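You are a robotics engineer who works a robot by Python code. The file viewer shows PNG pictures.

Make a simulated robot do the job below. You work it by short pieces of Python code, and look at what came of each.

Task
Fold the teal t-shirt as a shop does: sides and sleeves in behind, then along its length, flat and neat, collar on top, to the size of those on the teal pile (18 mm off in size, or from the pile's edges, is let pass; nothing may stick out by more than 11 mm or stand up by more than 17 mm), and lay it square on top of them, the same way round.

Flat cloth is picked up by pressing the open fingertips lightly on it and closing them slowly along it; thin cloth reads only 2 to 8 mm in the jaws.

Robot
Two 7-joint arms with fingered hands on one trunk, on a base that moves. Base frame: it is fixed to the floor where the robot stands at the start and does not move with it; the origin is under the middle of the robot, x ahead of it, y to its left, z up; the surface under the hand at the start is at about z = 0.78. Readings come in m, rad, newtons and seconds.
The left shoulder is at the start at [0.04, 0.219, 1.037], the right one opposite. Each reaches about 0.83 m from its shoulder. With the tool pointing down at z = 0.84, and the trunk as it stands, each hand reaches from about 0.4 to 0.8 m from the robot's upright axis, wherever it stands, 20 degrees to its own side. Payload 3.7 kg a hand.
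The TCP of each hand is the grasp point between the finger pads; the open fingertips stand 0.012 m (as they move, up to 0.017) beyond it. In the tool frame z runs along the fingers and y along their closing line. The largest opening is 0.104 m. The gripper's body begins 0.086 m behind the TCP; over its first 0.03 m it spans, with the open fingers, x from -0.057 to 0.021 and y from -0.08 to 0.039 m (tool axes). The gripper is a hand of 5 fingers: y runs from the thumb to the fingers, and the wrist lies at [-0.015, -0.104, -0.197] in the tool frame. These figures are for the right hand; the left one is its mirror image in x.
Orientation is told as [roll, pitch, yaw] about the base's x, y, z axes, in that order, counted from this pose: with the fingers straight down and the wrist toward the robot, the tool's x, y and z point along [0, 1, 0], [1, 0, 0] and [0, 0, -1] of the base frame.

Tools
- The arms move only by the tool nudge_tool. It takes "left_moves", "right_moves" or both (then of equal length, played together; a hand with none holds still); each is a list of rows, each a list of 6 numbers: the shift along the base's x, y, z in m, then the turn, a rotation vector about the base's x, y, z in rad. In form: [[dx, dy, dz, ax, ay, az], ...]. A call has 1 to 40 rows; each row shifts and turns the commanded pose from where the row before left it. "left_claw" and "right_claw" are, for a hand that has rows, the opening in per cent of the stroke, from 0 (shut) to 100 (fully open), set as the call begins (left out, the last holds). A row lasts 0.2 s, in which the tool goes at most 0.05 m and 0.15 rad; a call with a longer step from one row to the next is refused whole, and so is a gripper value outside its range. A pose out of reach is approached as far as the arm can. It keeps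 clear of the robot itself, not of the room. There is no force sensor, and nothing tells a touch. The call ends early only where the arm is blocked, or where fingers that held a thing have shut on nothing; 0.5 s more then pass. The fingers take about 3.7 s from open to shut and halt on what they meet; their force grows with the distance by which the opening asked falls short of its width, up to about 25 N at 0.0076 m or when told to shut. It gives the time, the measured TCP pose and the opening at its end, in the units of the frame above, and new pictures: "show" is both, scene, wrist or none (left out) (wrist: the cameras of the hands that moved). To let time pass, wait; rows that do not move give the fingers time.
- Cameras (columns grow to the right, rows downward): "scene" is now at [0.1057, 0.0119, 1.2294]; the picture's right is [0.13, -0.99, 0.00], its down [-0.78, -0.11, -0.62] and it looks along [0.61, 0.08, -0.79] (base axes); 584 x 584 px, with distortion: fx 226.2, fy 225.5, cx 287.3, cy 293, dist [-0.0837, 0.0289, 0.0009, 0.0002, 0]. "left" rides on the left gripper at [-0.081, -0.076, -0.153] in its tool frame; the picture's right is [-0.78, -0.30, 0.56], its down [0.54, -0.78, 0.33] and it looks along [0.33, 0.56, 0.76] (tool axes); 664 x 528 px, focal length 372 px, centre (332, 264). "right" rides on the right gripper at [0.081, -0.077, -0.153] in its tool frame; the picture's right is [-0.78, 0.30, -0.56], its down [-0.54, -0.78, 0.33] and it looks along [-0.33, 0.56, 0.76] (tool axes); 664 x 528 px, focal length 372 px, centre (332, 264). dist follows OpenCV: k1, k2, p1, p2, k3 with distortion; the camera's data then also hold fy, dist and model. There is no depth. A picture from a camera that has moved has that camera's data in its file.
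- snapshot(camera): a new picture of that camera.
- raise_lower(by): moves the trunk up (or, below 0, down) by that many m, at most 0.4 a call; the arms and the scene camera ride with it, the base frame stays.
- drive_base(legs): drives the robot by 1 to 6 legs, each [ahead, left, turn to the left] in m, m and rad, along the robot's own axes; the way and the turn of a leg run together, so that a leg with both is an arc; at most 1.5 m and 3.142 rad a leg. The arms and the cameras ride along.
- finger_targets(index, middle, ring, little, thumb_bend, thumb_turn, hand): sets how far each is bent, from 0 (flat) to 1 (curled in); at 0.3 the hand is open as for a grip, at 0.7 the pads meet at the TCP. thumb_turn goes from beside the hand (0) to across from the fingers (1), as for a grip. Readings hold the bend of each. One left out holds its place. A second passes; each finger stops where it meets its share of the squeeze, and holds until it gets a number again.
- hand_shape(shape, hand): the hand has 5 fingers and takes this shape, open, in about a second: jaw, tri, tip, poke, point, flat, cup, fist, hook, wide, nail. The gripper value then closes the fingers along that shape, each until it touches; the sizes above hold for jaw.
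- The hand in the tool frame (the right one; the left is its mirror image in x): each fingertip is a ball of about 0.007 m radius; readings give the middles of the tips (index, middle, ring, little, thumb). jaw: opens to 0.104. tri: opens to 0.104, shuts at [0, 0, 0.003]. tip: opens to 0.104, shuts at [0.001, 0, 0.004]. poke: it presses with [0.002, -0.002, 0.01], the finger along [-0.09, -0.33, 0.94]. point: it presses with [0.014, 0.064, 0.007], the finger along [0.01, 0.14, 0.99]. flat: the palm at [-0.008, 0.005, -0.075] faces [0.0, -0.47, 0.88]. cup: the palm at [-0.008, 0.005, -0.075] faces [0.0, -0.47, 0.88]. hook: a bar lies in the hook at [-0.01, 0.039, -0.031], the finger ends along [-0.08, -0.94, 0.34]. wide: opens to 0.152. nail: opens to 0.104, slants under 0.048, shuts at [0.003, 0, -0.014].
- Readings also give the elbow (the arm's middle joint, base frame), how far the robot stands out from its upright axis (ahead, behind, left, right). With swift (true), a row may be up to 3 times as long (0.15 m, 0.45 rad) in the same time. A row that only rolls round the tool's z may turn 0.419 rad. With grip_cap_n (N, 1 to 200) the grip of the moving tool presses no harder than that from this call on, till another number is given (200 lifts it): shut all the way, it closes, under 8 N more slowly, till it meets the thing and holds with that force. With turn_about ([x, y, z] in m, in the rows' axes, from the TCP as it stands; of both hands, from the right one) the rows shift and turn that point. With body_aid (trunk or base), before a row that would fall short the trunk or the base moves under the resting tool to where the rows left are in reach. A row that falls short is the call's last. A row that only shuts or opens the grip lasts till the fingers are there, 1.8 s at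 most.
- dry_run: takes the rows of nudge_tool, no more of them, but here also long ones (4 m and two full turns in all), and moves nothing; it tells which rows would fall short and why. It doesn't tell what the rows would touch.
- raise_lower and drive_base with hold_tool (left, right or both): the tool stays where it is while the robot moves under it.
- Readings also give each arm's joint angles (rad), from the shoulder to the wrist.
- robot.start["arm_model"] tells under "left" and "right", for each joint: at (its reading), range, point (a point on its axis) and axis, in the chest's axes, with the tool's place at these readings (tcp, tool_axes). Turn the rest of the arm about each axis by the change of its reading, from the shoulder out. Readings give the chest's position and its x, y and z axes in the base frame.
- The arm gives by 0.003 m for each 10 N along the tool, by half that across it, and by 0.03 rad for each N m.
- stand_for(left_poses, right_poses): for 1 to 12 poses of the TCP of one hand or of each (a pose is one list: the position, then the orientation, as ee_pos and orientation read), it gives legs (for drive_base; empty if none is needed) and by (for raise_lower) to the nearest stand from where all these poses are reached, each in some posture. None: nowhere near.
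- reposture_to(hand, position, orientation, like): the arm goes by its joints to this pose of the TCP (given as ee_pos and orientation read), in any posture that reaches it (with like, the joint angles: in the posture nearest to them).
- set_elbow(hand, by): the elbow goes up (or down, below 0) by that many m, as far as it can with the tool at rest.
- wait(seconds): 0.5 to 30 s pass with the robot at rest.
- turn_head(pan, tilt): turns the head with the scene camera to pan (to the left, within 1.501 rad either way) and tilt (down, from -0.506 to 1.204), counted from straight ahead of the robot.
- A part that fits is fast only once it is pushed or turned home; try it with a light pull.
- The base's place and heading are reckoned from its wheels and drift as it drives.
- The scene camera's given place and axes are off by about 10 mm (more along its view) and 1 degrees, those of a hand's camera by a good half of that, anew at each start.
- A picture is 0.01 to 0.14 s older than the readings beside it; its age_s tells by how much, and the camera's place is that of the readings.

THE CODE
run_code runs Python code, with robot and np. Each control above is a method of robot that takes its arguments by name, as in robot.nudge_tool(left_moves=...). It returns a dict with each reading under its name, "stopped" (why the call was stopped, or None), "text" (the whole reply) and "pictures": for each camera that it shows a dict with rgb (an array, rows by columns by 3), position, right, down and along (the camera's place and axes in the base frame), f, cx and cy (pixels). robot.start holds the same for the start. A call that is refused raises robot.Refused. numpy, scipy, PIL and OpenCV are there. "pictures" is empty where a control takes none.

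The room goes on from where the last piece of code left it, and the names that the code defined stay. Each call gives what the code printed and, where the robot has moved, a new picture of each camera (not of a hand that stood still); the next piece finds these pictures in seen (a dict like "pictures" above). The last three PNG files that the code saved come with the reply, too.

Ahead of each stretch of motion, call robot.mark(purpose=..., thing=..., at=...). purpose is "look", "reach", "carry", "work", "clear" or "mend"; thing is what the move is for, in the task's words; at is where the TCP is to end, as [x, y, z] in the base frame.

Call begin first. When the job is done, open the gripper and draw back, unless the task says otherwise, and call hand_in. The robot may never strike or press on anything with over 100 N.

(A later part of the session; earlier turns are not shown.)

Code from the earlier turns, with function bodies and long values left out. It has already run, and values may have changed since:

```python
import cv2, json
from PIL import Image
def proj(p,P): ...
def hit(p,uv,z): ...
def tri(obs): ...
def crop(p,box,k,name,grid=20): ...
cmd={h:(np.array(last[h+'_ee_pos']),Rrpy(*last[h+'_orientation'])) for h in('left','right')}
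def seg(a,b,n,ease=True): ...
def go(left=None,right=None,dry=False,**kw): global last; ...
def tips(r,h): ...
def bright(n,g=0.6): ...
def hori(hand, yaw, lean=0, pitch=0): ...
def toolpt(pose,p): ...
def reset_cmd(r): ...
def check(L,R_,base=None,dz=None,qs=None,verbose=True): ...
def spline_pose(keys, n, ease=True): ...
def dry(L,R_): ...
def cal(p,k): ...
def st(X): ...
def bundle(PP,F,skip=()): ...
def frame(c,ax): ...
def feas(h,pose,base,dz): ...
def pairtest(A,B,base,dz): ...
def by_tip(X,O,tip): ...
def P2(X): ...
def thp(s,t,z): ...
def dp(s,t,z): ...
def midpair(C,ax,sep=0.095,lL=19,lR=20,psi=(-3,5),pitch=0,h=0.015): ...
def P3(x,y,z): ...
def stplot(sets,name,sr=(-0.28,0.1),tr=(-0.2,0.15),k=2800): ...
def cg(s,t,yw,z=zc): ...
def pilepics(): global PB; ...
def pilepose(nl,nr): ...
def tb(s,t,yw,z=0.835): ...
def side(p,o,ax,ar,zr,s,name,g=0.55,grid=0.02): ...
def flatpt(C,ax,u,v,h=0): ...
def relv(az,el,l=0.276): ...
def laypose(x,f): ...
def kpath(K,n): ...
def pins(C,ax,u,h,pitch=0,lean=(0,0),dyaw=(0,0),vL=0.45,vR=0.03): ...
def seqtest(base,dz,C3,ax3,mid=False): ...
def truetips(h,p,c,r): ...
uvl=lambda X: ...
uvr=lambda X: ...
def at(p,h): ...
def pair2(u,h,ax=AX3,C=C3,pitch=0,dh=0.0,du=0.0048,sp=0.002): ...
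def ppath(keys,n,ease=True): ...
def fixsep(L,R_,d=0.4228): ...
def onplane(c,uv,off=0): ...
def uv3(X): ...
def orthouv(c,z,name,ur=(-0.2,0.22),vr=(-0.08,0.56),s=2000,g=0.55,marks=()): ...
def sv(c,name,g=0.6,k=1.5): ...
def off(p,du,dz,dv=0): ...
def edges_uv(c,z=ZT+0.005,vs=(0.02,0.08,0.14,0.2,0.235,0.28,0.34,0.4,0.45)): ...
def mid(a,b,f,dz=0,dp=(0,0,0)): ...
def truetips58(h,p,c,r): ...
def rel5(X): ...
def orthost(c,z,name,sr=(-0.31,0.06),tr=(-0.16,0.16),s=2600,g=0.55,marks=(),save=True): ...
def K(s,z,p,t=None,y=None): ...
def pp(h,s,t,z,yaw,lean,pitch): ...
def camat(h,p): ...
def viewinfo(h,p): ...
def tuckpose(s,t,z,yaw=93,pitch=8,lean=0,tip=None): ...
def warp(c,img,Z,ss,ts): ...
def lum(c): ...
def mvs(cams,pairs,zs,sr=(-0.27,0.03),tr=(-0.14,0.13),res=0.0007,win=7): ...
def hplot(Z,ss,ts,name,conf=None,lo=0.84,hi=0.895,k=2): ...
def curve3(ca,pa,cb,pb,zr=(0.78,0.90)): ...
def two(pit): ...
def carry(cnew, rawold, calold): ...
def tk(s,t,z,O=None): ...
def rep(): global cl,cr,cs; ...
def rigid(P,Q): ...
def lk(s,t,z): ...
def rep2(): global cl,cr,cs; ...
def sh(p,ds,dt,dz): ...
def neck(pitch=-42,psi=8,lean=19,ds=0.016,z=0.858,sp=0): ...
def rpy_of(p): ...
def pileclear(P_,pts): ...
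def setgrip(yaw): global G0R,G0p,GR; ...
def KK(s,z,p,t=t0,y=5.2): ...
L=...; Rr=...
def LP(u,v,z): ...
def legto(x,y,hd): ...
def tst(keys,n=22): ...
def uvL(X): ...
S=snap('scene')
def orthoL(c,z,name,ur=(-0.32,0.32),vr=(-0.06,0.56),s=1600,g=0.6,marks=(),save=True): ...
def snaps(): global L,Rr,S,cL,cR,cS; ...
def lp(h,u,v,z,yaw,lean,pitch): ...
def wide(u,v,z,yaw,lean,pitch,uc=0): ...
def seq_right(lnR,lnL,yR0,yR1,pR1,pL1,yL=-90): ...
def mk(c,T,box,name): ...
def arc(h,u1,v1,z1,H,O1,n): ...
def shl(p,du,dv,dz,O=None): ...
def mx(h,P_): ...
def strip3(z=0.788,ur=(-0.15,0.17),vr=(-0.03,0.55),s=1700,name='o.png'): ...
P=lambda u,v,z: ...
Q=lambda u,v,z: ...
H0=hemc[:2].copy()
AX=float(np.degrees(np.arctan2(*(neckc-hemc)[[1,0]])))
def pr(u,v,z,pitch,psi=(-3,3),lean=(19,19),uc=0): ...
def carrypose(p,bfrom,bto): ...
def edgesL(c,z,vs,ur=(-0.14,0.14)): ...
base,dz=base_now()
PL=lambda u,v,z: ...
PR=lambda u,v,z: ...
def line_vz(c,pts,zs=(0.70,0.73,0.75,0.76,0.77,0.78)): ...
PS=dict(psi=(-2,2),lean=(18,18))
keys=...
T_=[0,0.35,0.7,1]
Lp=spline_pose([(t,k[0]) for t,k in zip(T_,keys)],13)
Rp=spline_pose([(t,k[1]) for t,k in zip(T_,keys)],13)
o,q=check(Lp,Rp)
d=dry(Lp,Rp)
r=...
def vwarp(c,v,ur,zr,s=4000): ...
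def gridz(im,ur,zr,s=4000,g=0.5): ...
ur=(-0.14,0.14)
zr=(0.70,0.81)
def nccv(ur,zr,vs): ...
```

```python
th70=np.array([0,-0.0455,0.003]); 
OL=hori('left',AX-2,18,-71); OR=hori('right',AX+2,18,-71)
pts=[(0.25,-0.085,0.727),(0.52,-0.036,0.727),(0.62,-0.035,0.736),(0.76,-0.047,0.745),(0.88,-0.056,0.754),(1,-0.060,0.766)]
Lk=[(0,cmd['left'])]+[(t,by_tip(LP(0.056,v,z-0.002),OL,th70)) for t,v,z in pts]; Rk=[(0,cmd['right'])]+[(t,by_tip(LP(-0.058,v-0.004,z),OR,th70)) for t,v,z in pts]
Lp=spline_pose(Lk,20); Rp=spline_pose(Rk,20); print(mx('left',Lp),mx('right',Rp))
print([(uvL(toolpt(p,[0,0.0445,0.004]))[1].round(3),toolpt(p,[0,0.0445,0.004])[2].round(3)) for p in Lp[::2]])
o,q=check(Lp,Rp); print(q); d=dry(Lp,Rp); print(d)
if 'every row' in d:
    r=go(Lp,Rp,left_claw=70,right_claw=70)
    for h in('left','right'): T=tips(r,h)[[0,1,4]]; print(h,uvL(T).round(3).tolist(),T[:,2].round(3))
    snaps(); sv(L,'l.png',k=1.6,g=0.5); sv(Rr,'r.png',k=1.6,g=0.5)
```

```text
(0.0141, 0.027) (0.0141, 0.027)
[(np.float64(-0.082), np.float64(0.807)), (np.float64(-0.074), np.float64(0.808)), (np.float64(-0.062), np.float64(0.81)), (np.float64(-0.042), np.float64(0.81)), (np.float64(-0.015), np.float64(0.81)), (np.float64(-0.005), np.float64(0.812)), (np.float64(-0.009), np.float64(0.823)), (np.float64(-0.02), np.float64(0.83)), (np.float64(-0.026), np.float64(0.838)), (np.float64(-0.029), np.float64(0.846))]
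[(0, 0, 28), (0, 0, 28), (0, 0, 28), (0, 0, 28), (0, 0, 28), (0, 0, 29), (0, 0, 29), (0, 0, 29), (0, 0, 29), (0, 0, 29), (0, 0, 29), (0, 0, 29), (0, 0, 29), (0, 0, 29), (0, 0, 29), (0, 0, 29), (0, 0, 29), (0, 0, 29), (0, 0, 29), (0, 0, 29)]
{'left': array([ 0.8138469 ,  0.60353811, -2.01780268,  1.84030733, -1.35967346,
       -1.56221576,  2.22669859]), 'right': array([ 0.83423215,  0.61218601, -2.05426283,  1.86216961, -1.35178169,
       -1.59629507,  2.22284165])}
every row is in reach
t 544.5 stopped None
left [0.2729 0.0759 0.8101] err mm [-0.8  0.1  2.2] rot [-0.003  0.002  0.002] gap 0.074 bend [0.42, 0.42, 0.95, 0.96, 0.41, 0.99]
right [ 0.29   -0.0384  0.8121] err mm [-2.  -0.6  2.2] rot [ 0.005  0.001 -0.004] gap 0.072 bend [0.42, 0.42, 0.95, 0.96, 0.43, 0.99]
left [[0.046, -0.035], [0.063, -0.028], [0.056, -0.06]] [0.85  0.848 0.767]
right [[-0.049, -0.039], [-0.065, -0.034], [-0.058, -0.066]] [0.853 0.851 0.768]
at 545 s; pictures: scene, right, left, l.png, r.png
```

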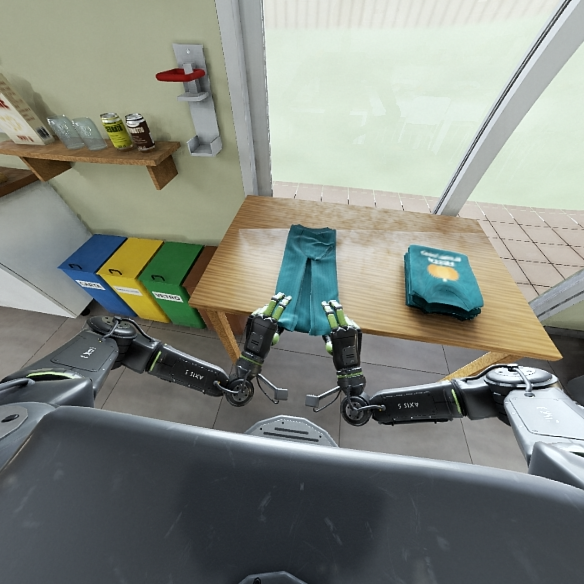

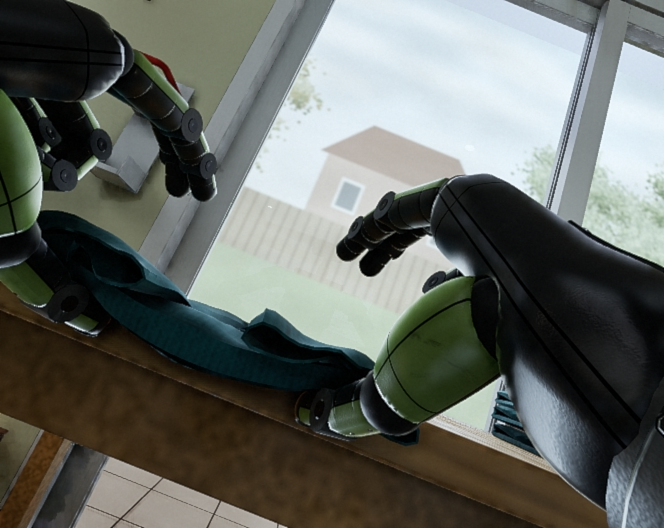

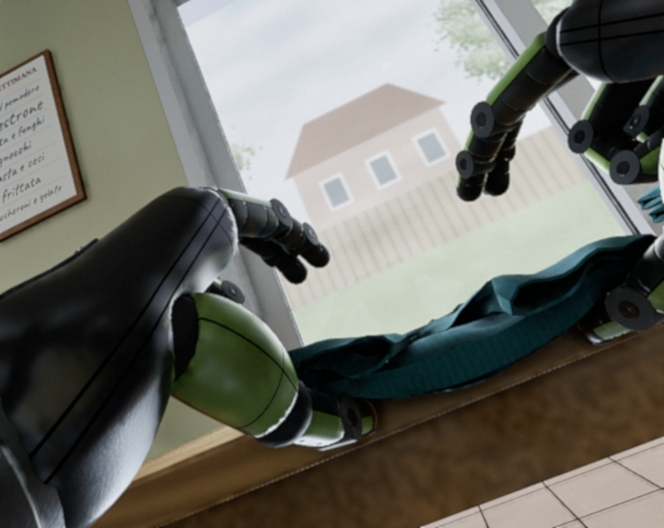

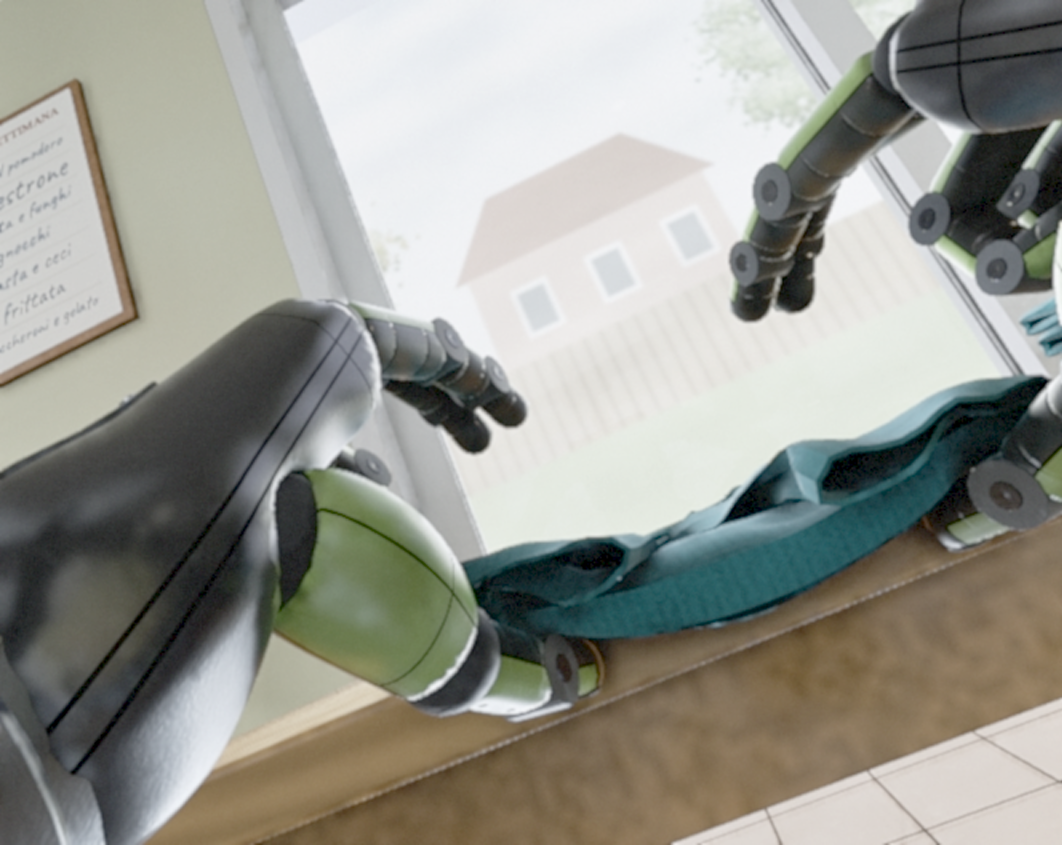

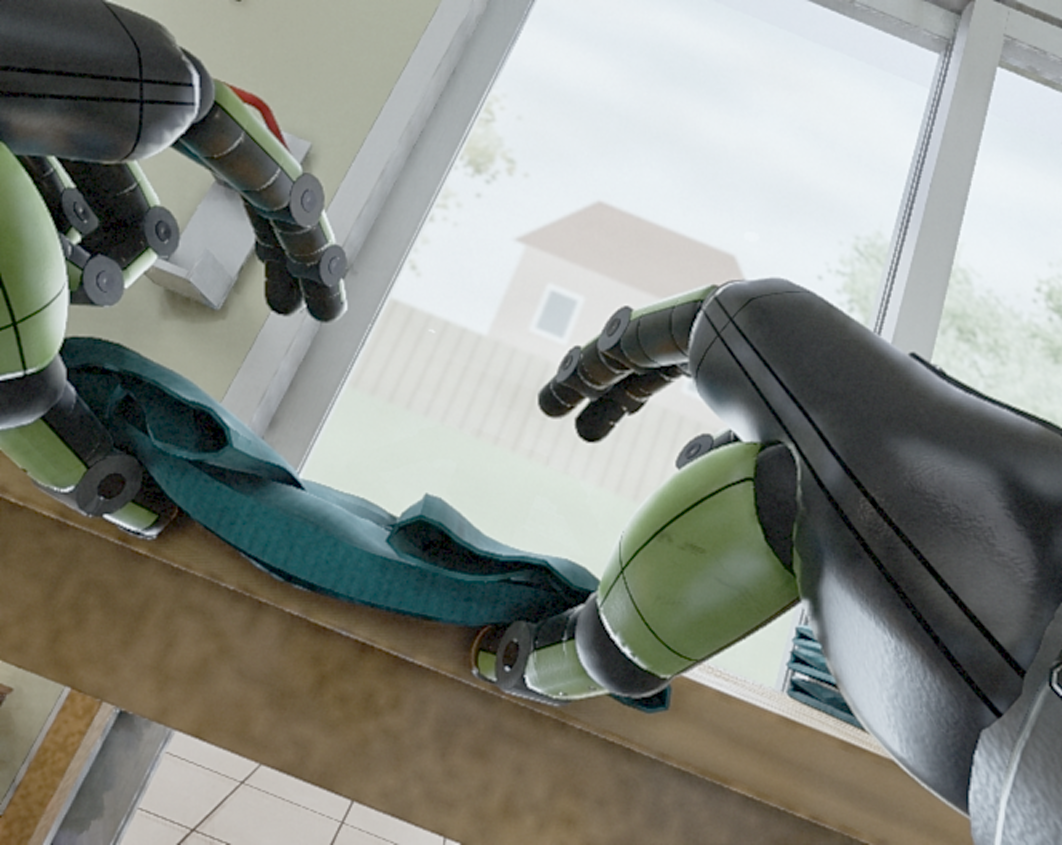

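```python
A=lp('left',0.056,-0.050,0.790,-2,18,-64); B=lp('right',-0.058,-0.054,0.792,2,18,-64)
r=go(seg(cmd['left'],A,13,False)+[A]*2,seg(cmd['right'],B,13,False)+[B]*2,left_claw=0,right_claw=0); print(r['left_fingertips'],r['right_fingertips'])
A=lp('left',0.056,-0.046,0.825,-2,18,-52); B=lp('right',-0.058,-0.048,0.827,2,18,-52)
r=go(seg(cmd['left'],A,4),seg(cmd['right'],B,4))
snaps(); sv(L,'l.png',k=1.6,g=0.5); sv(Rr,'r.png',k=1.6,g=0.5); orthoL(cS,0.788,'o.png',s=1800,ur=(-0.15,0.15),vr=(-0.1,0.45))
```

```text
t 548.0 stopped None
left [0.2689 0.0742 0.7917] err mm [-2.8 -0.7  1.7] rot [0.001 0.004 0.003] gap 0.0 bend [0.7, 0.71, 0.98, 0.99, 0.69, 1.0]
right [ 0.2874 -0.0385  0.7942] err mm [-2.4 -0.8  2.2] rot [ 0.002  0.    -0.005] gap 0.0 bend [0.7, 0.7, 0.98, 0.99, 0.7, 1.0]
[[-0.0084, 0.001, 0.0037], [0.0089, 0.0016, 0.0036], [0.0242, -0.0069, -0.0599], [0.0367, -0.0078, -0.0667], [0.0007, -0.0119, 0.0043]] [[0.0079, 0.0023, 0.0035], [-0.0065, 0.0023, 0.0049], [-0.0245, -0.0066, -0.06], [-0.0355, -0.0071, -0.0666], [-0.0004, -0.0135, 0.0036]]
t 549.4 stopped None
left [0.2744 0.0751 0.8265] err mm [-1.2 -0.6  1.5] rot [ 0.002 -0.003  0.002] gap 0.0 bend [0.7, 0.71, 1.0, 1.0, 0.7, 1.0]
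right [ 0.2938 -0.0374  0.8287] err mm [-1.9 -0.8  1.7] rot [-0.001 -0.004 -0.007] gap 0.0 bend [0.7, 0.72, 1.0, 1.0, 0.69, 1.0]
at 550 s; pictures: scene, right, left, l.png, r.png, o.png
```

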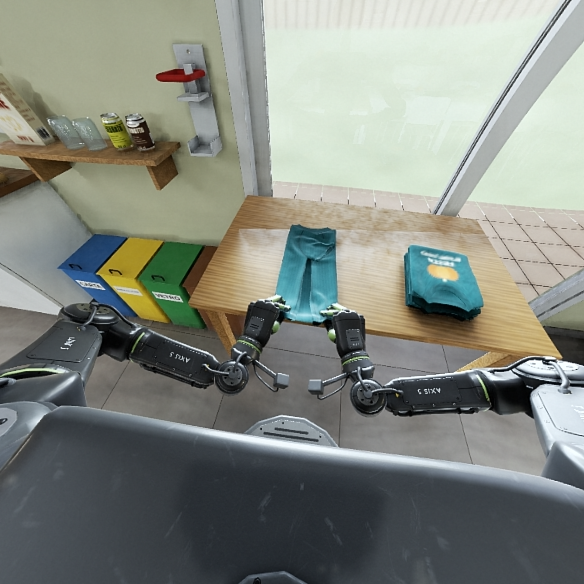

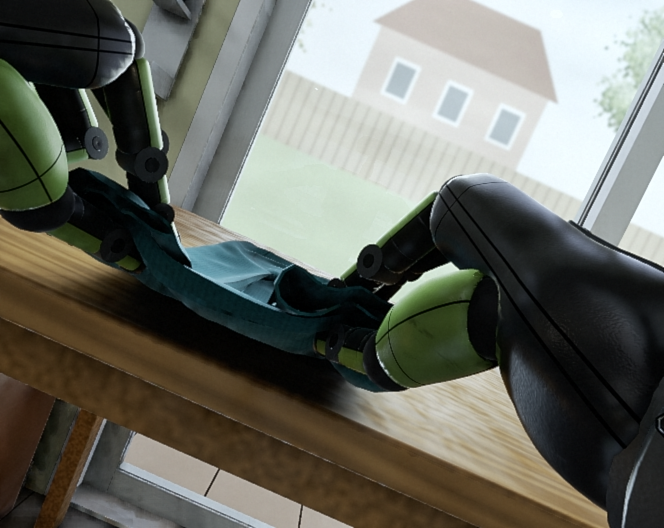

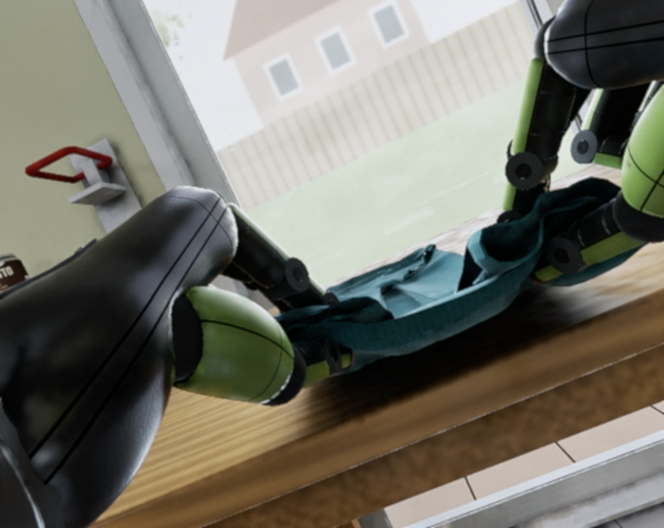

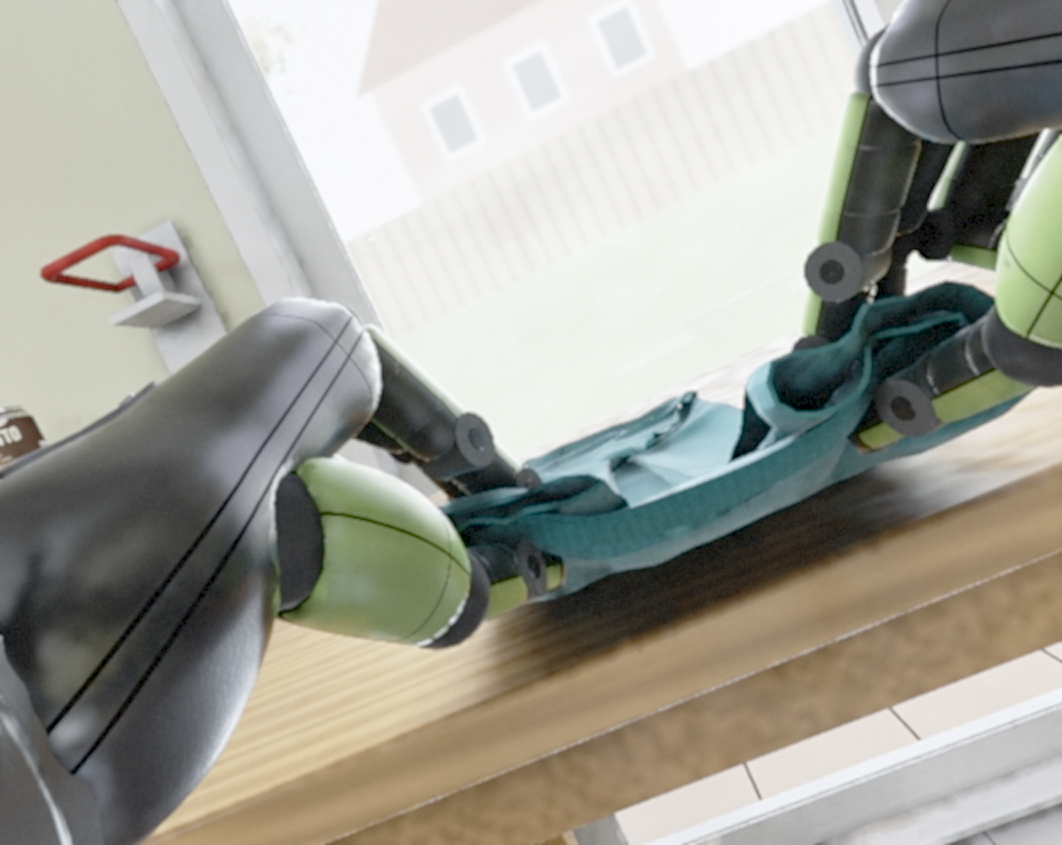

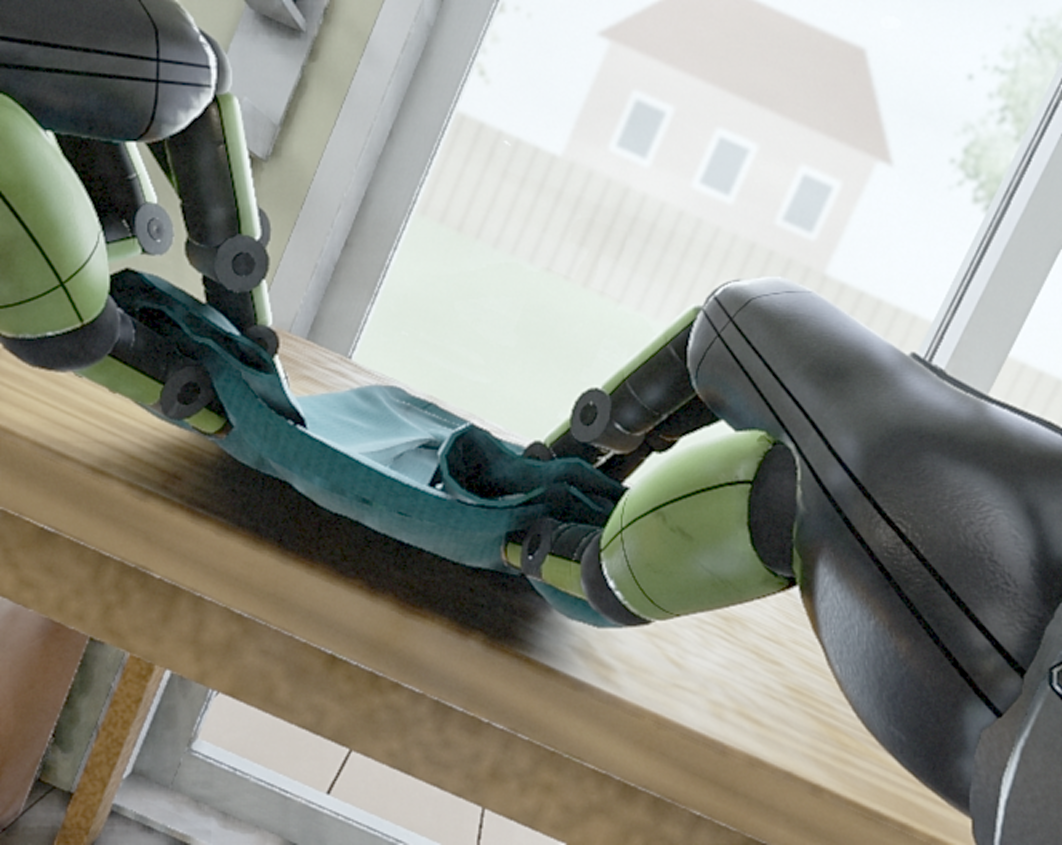

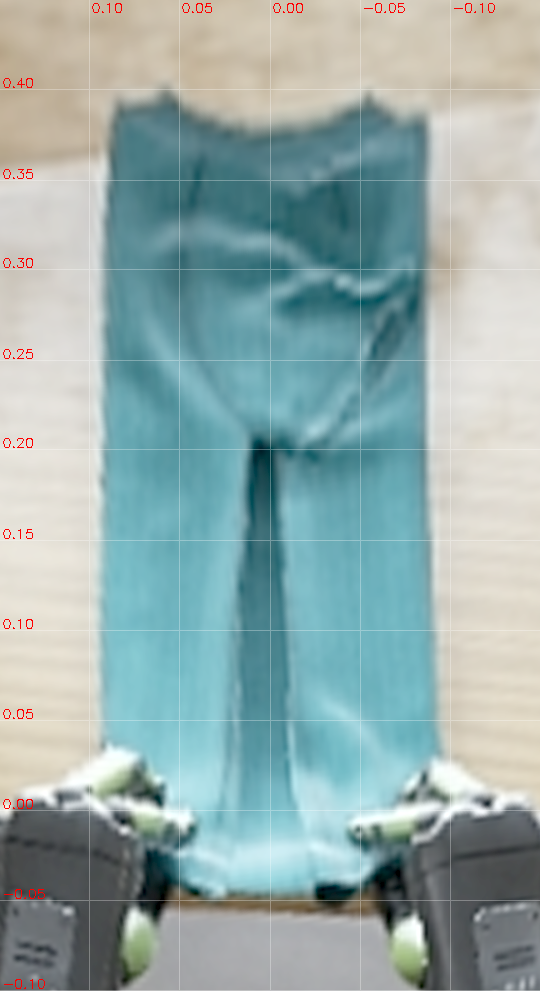

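```python
def pr2(v,z,p,uc=-0.001,u=0.057): return pr(u,v,z,p,psi=(-2,2),lean=(18.5,18.5),uc=uc)
keys=[(cmd['left'],cmd['right']),pr2(-0.012,0.885,-40),pr2(0.055,0.935,-20,0)]
Lp,Rp=ppath(keys,10); print(mx('left',Lp)); o,q=check(Lp,Rp,verbose=False); print(np.array(o).max(0),np.array(o).min(0)); d=dry(Lp,Rp); print(d)
b2=(base[0]+0.2*np.cos(np.radians(AX)),base[1]+0.2*np.sin(np.radians(AX)),base[2]); print(b2)
for dz_ in(0.08,0.02): print([pairtest(*pr2(v,z,p),b2,dz_) for v,z,p in((0.255,0.935,-20),(0.31,0.89,8),(0.345,0.85,24),(0.352,0.822,30),(0.385,0.825,26),(0.40,0.86,15))])
if 'every row' in d:
    robot.mark(purpose='work',thing='teal t-shirt',at=[float(x) for x in LP(0,0.352,0.825)])
    r=go(Lp,Rp)
    r=robot.drive_base(legs=[legto(b2[0]-0.002,b2[1]-0.003,AX)]); last=r; reset_cmd(r); print(r['robot x, y, heading'],r['stopped'],uvL(cmd['left'][0]),uvL(cmd['right'][0]),cmd['left'][0][2])
    snaps(); sv(S,'s.png',k=1.8)
```

```text
(0.0183, 0.074)
[ 0  0 29] [ 0  0 27]
every row is in reach
(np.float64(0.06664819971780112), np.float64(-0.02144297589903947), np.float64(11.344564343590301))
[(0, 0, 27), (0, 0, 21), (0, 0, 17), (0, 0, 16), (5, 4, 17), (0, 0, 19)]
[(0, 0, 27), (0, 0, 21), (0, 0, 17), (0, 0, 16), (2, 0, 17), (0, 0, 19)]
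t 552.5 stopped None
left [0.3739 0.0955 0.9362] err mm [-0.7 -0.6  1.2] rot [-0.003  0.003  0.002] gap 0.0 bend [0.71, 0.71, 1.0, 1.0, 0.7, 1.0]
right [ 0.3946 -0.0162  0.937 ] err mm [-1.9 -0.5  2. ] rot [-0.004 -0.004 -0.004] gap 0.0 bend [0.7, 0.72, 1.0, 1.0, 0.69, 1.0]
[0.0644, -0.0209, 0.19] None [0.05695503 0.25223199] [-0.05685924  0.25004935] 0.9351
at 555 s; pictures: scene, right, left, s.png
```

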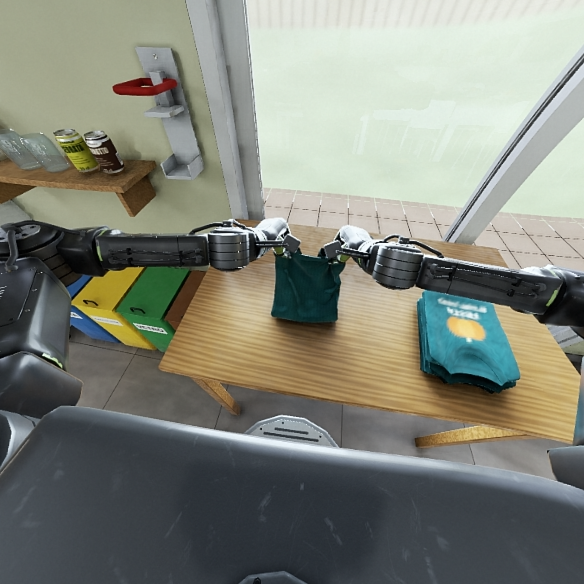

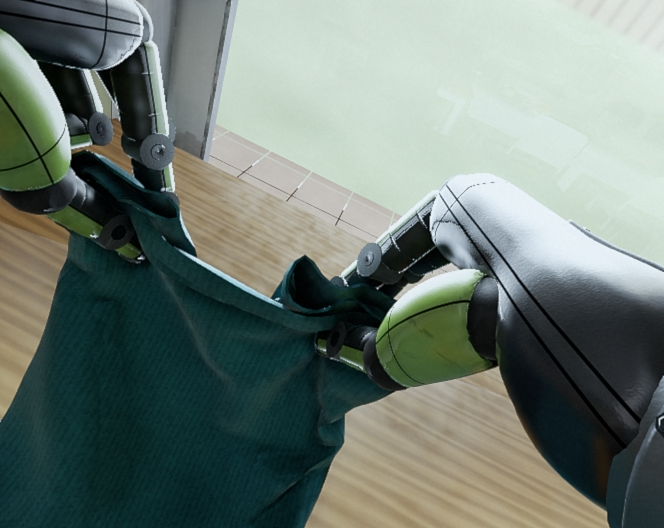

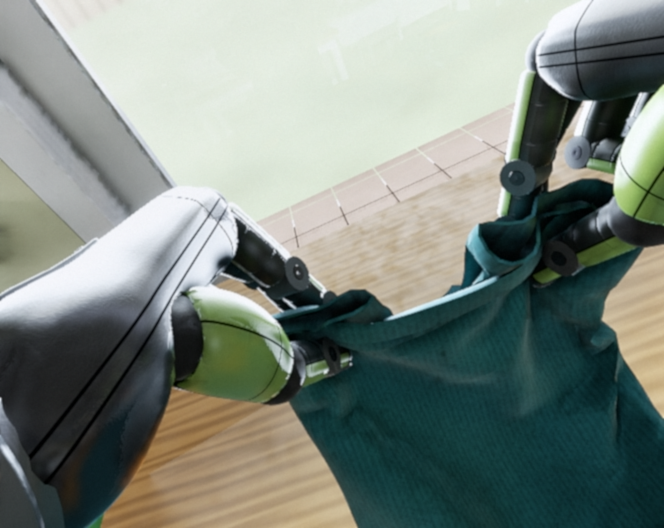

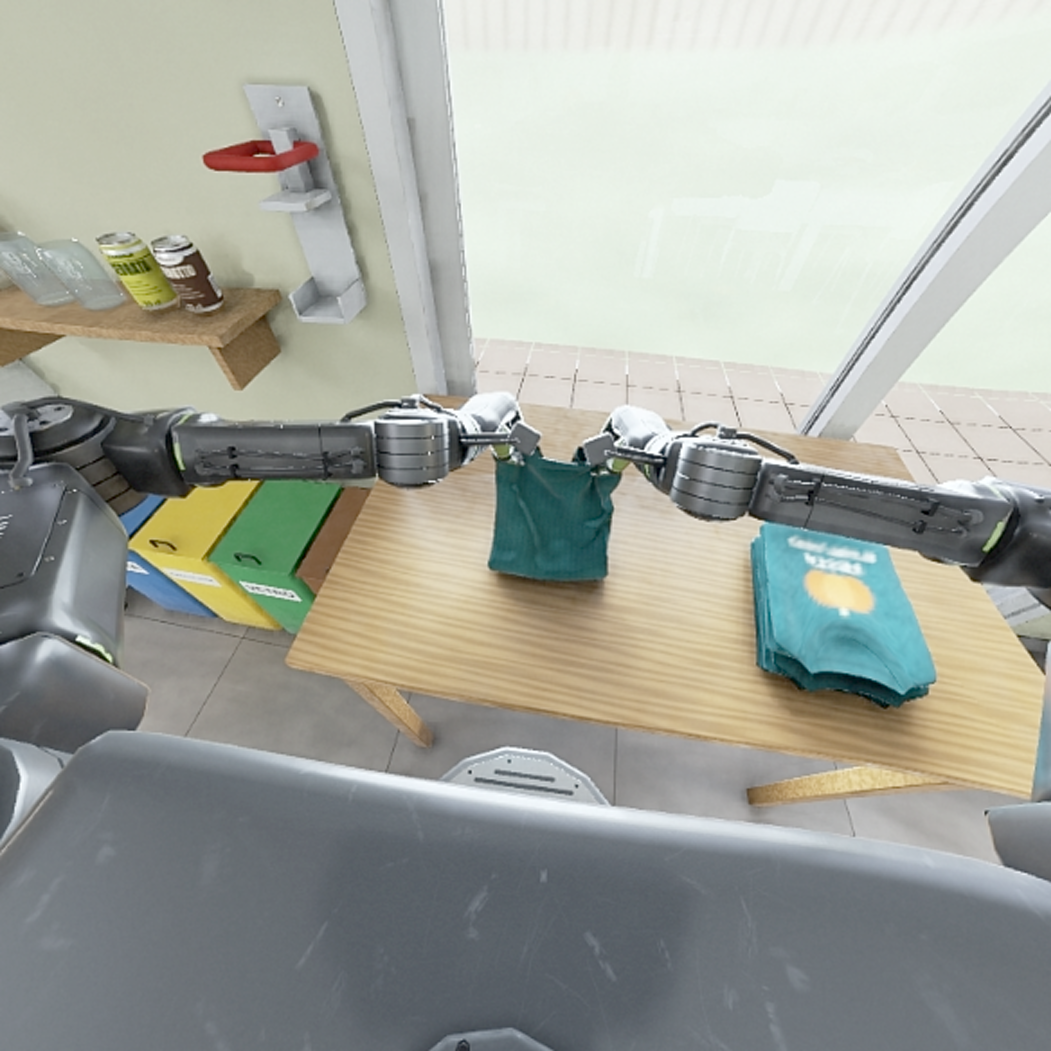

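```python
keys=[(cmd['left'],cmd['right']),pr2(0.300,0.895,6,0.002,0.058),pr2(0.335,0.85,25,0.003,0.058)]
Lp,Rp=ppath(keys,10); print(mx('left',Lp)); d=dry(Lp,Rp); print(d)
if 'every row' in d:
    r=go(Lp,Rp)
    snaps(); strip3(z=0.79,vr=(0.08,0.48),ur=(-0.14,0.14),s=2000); crop(S,(255,225,365,335),9,'c.png',grid=10); bright('c.png')
```

```text
(0.0147, 0.099)
every row is in reach
t 557.4 stopped None
left [0.6474 0.1533 0.851 ] err mm [-1.1 -0.7  1. ] rot [ 0.002 -0.    -0.001] gap 0.0 bend [0.71, 0.71, 1.0, 1.0, 0.7, 1.0]
right [0.6701 0.0402 0.8509] err mm [-0.8 -0.   0.9] rot [ 0.    -0.001 -0.001] gap 0.0 bend [0.7, 0.72, 1.0, 1.0, 0.69, 1.0]
at 558 s; pictures: scene, right, left, o.png, c.png
```

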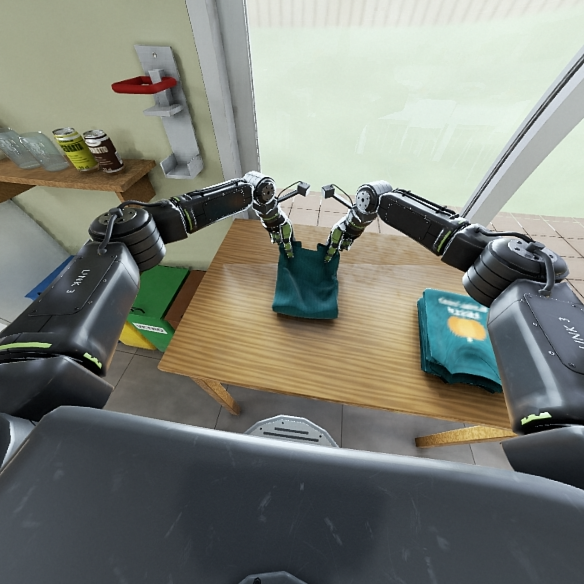

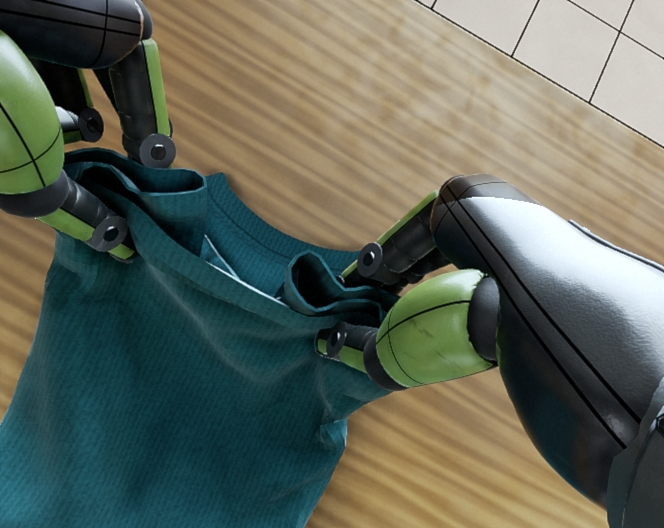

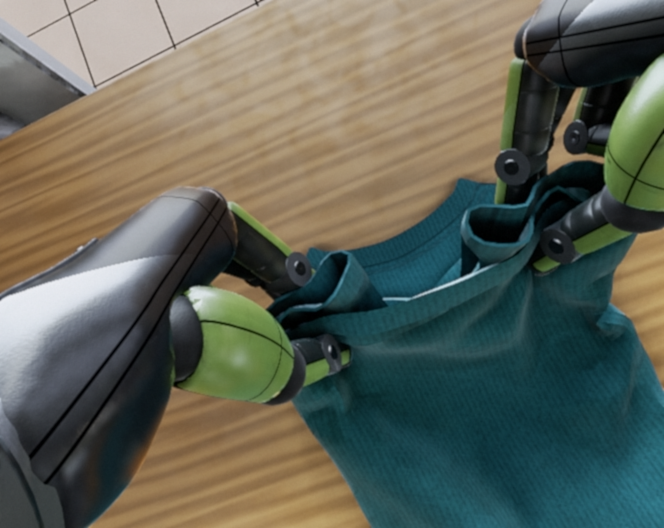

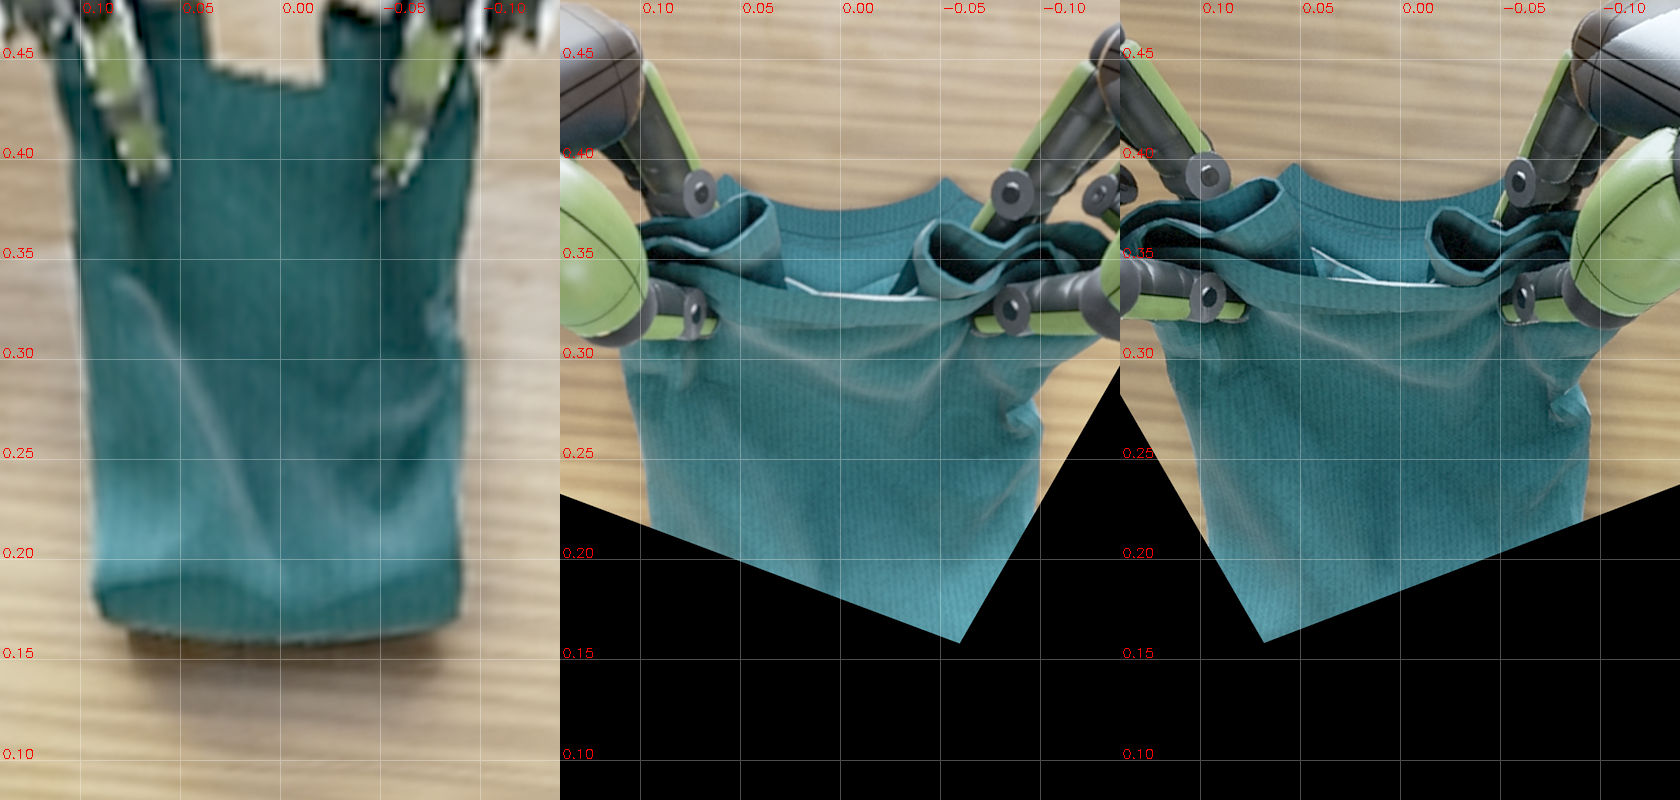

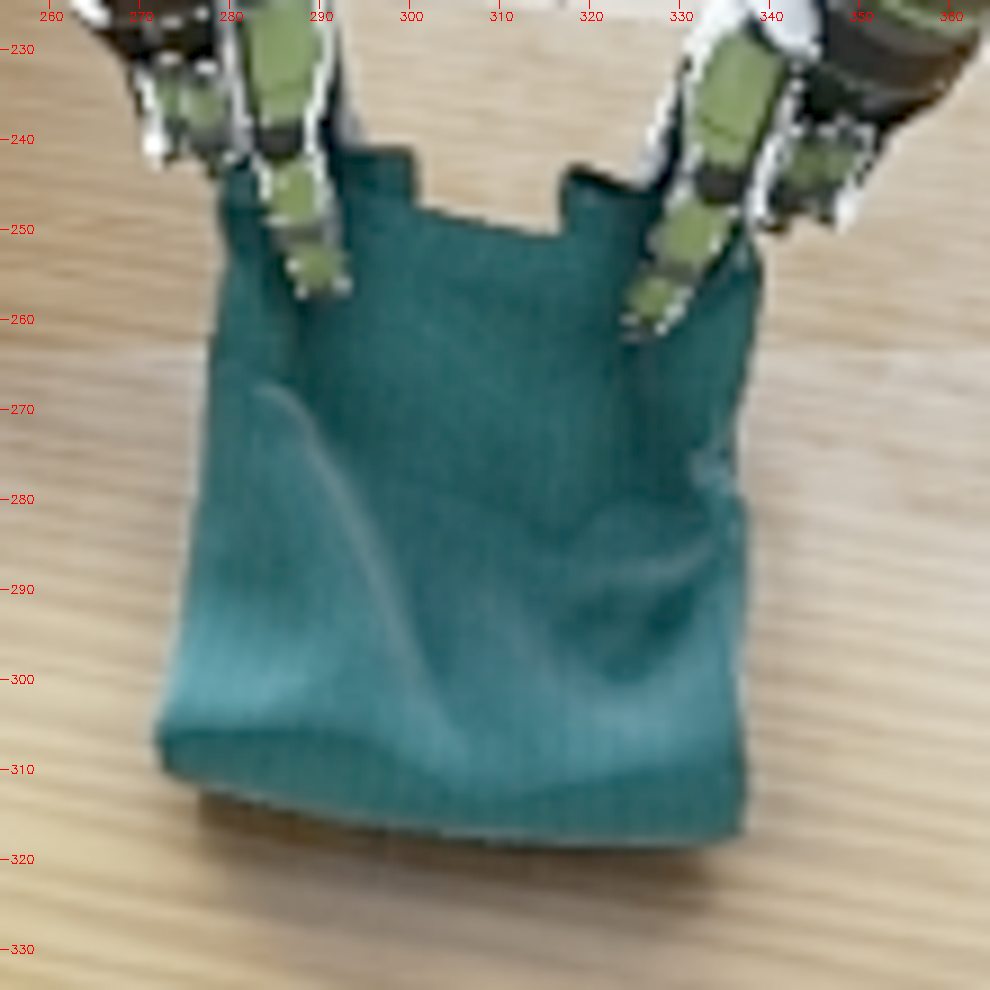

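```python
keys=[(cmd['left'],cmd['right']),pr2(0.343,0.824,30,0.003,0.058)]
Lp,Rp=ppath(keys,4); r=go(Lp,Rp)
ks=[(0,keys[1]),(0.25,pr2(0.346,0.826,28,0.003,0.058)),(0.55,pr2(0.372,0.826,21,0.003,0.058)),(0.75,pr2(0.398,0.828,13,0.003,0.058)),(1,pr2(0.395,0.885,6,0.003,0.062))]
Lp=spline_pose([(t,k[0]) for t,k in ks],14,False); Rp=spline_pose([(t,k[1]) for t,k in ks],14,False); print(mx('left',Lp)); d=dry(Lp,Rp); print(d)
if 'every row' in d:
    robot.mark(purpose='clear',thing='teal t-shirt',at=[float(x) for x in LP(0,0.395,0.885)])
    r=go(Lp,Rp,left_claw=32,right_claw=32)
    snaps(); strip3(z=0.80,vr=(0.10,0.46),ur=(-0.13,0.13),s=2100); crop(S,(255,235,365,335),9,'c.png',grid=10); bright('c.png')
```

```text
t 558.8 stopped None
left [0.655  0.1545 0.8245] err mm [-1.4 -1.1  0.5] rot [-0.001 -0.002 -0.002] gap 0.0 bend [0.71, 0.71, 1.0, 1.0, 0.7, 1.0]
right [0.6776 0.0417 0.8251] err mm [-1.1 -0.   1.1] rot [0.001 0.001 0.001] gap 0.0 bend [0.7, 0.72, 1.0, 1.0, 0.69, 1.0]
(0.0239, 0.054)
every row is in reach
t 562.1 stopped None
left [0.7054 0.1695 0.8858] err mm [-1.2 -0.   0.8] rot [-0.002 -0.002  0.   ] gap 0.0348 bend [0.57, 0.57, 0.95, 0.96, 0.56, 1.0]
right [0.7301 0.0475 0.8863] err mm [-0.4 -0.3  1.3] rot [-0.002 -0.    -0.003] gap 0.0336 bend [0.57, 0.57, 0.95, 0.96, 0.57, 1.0]
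at 562 s; pictures: scene, right, left, o.png, c.png
```

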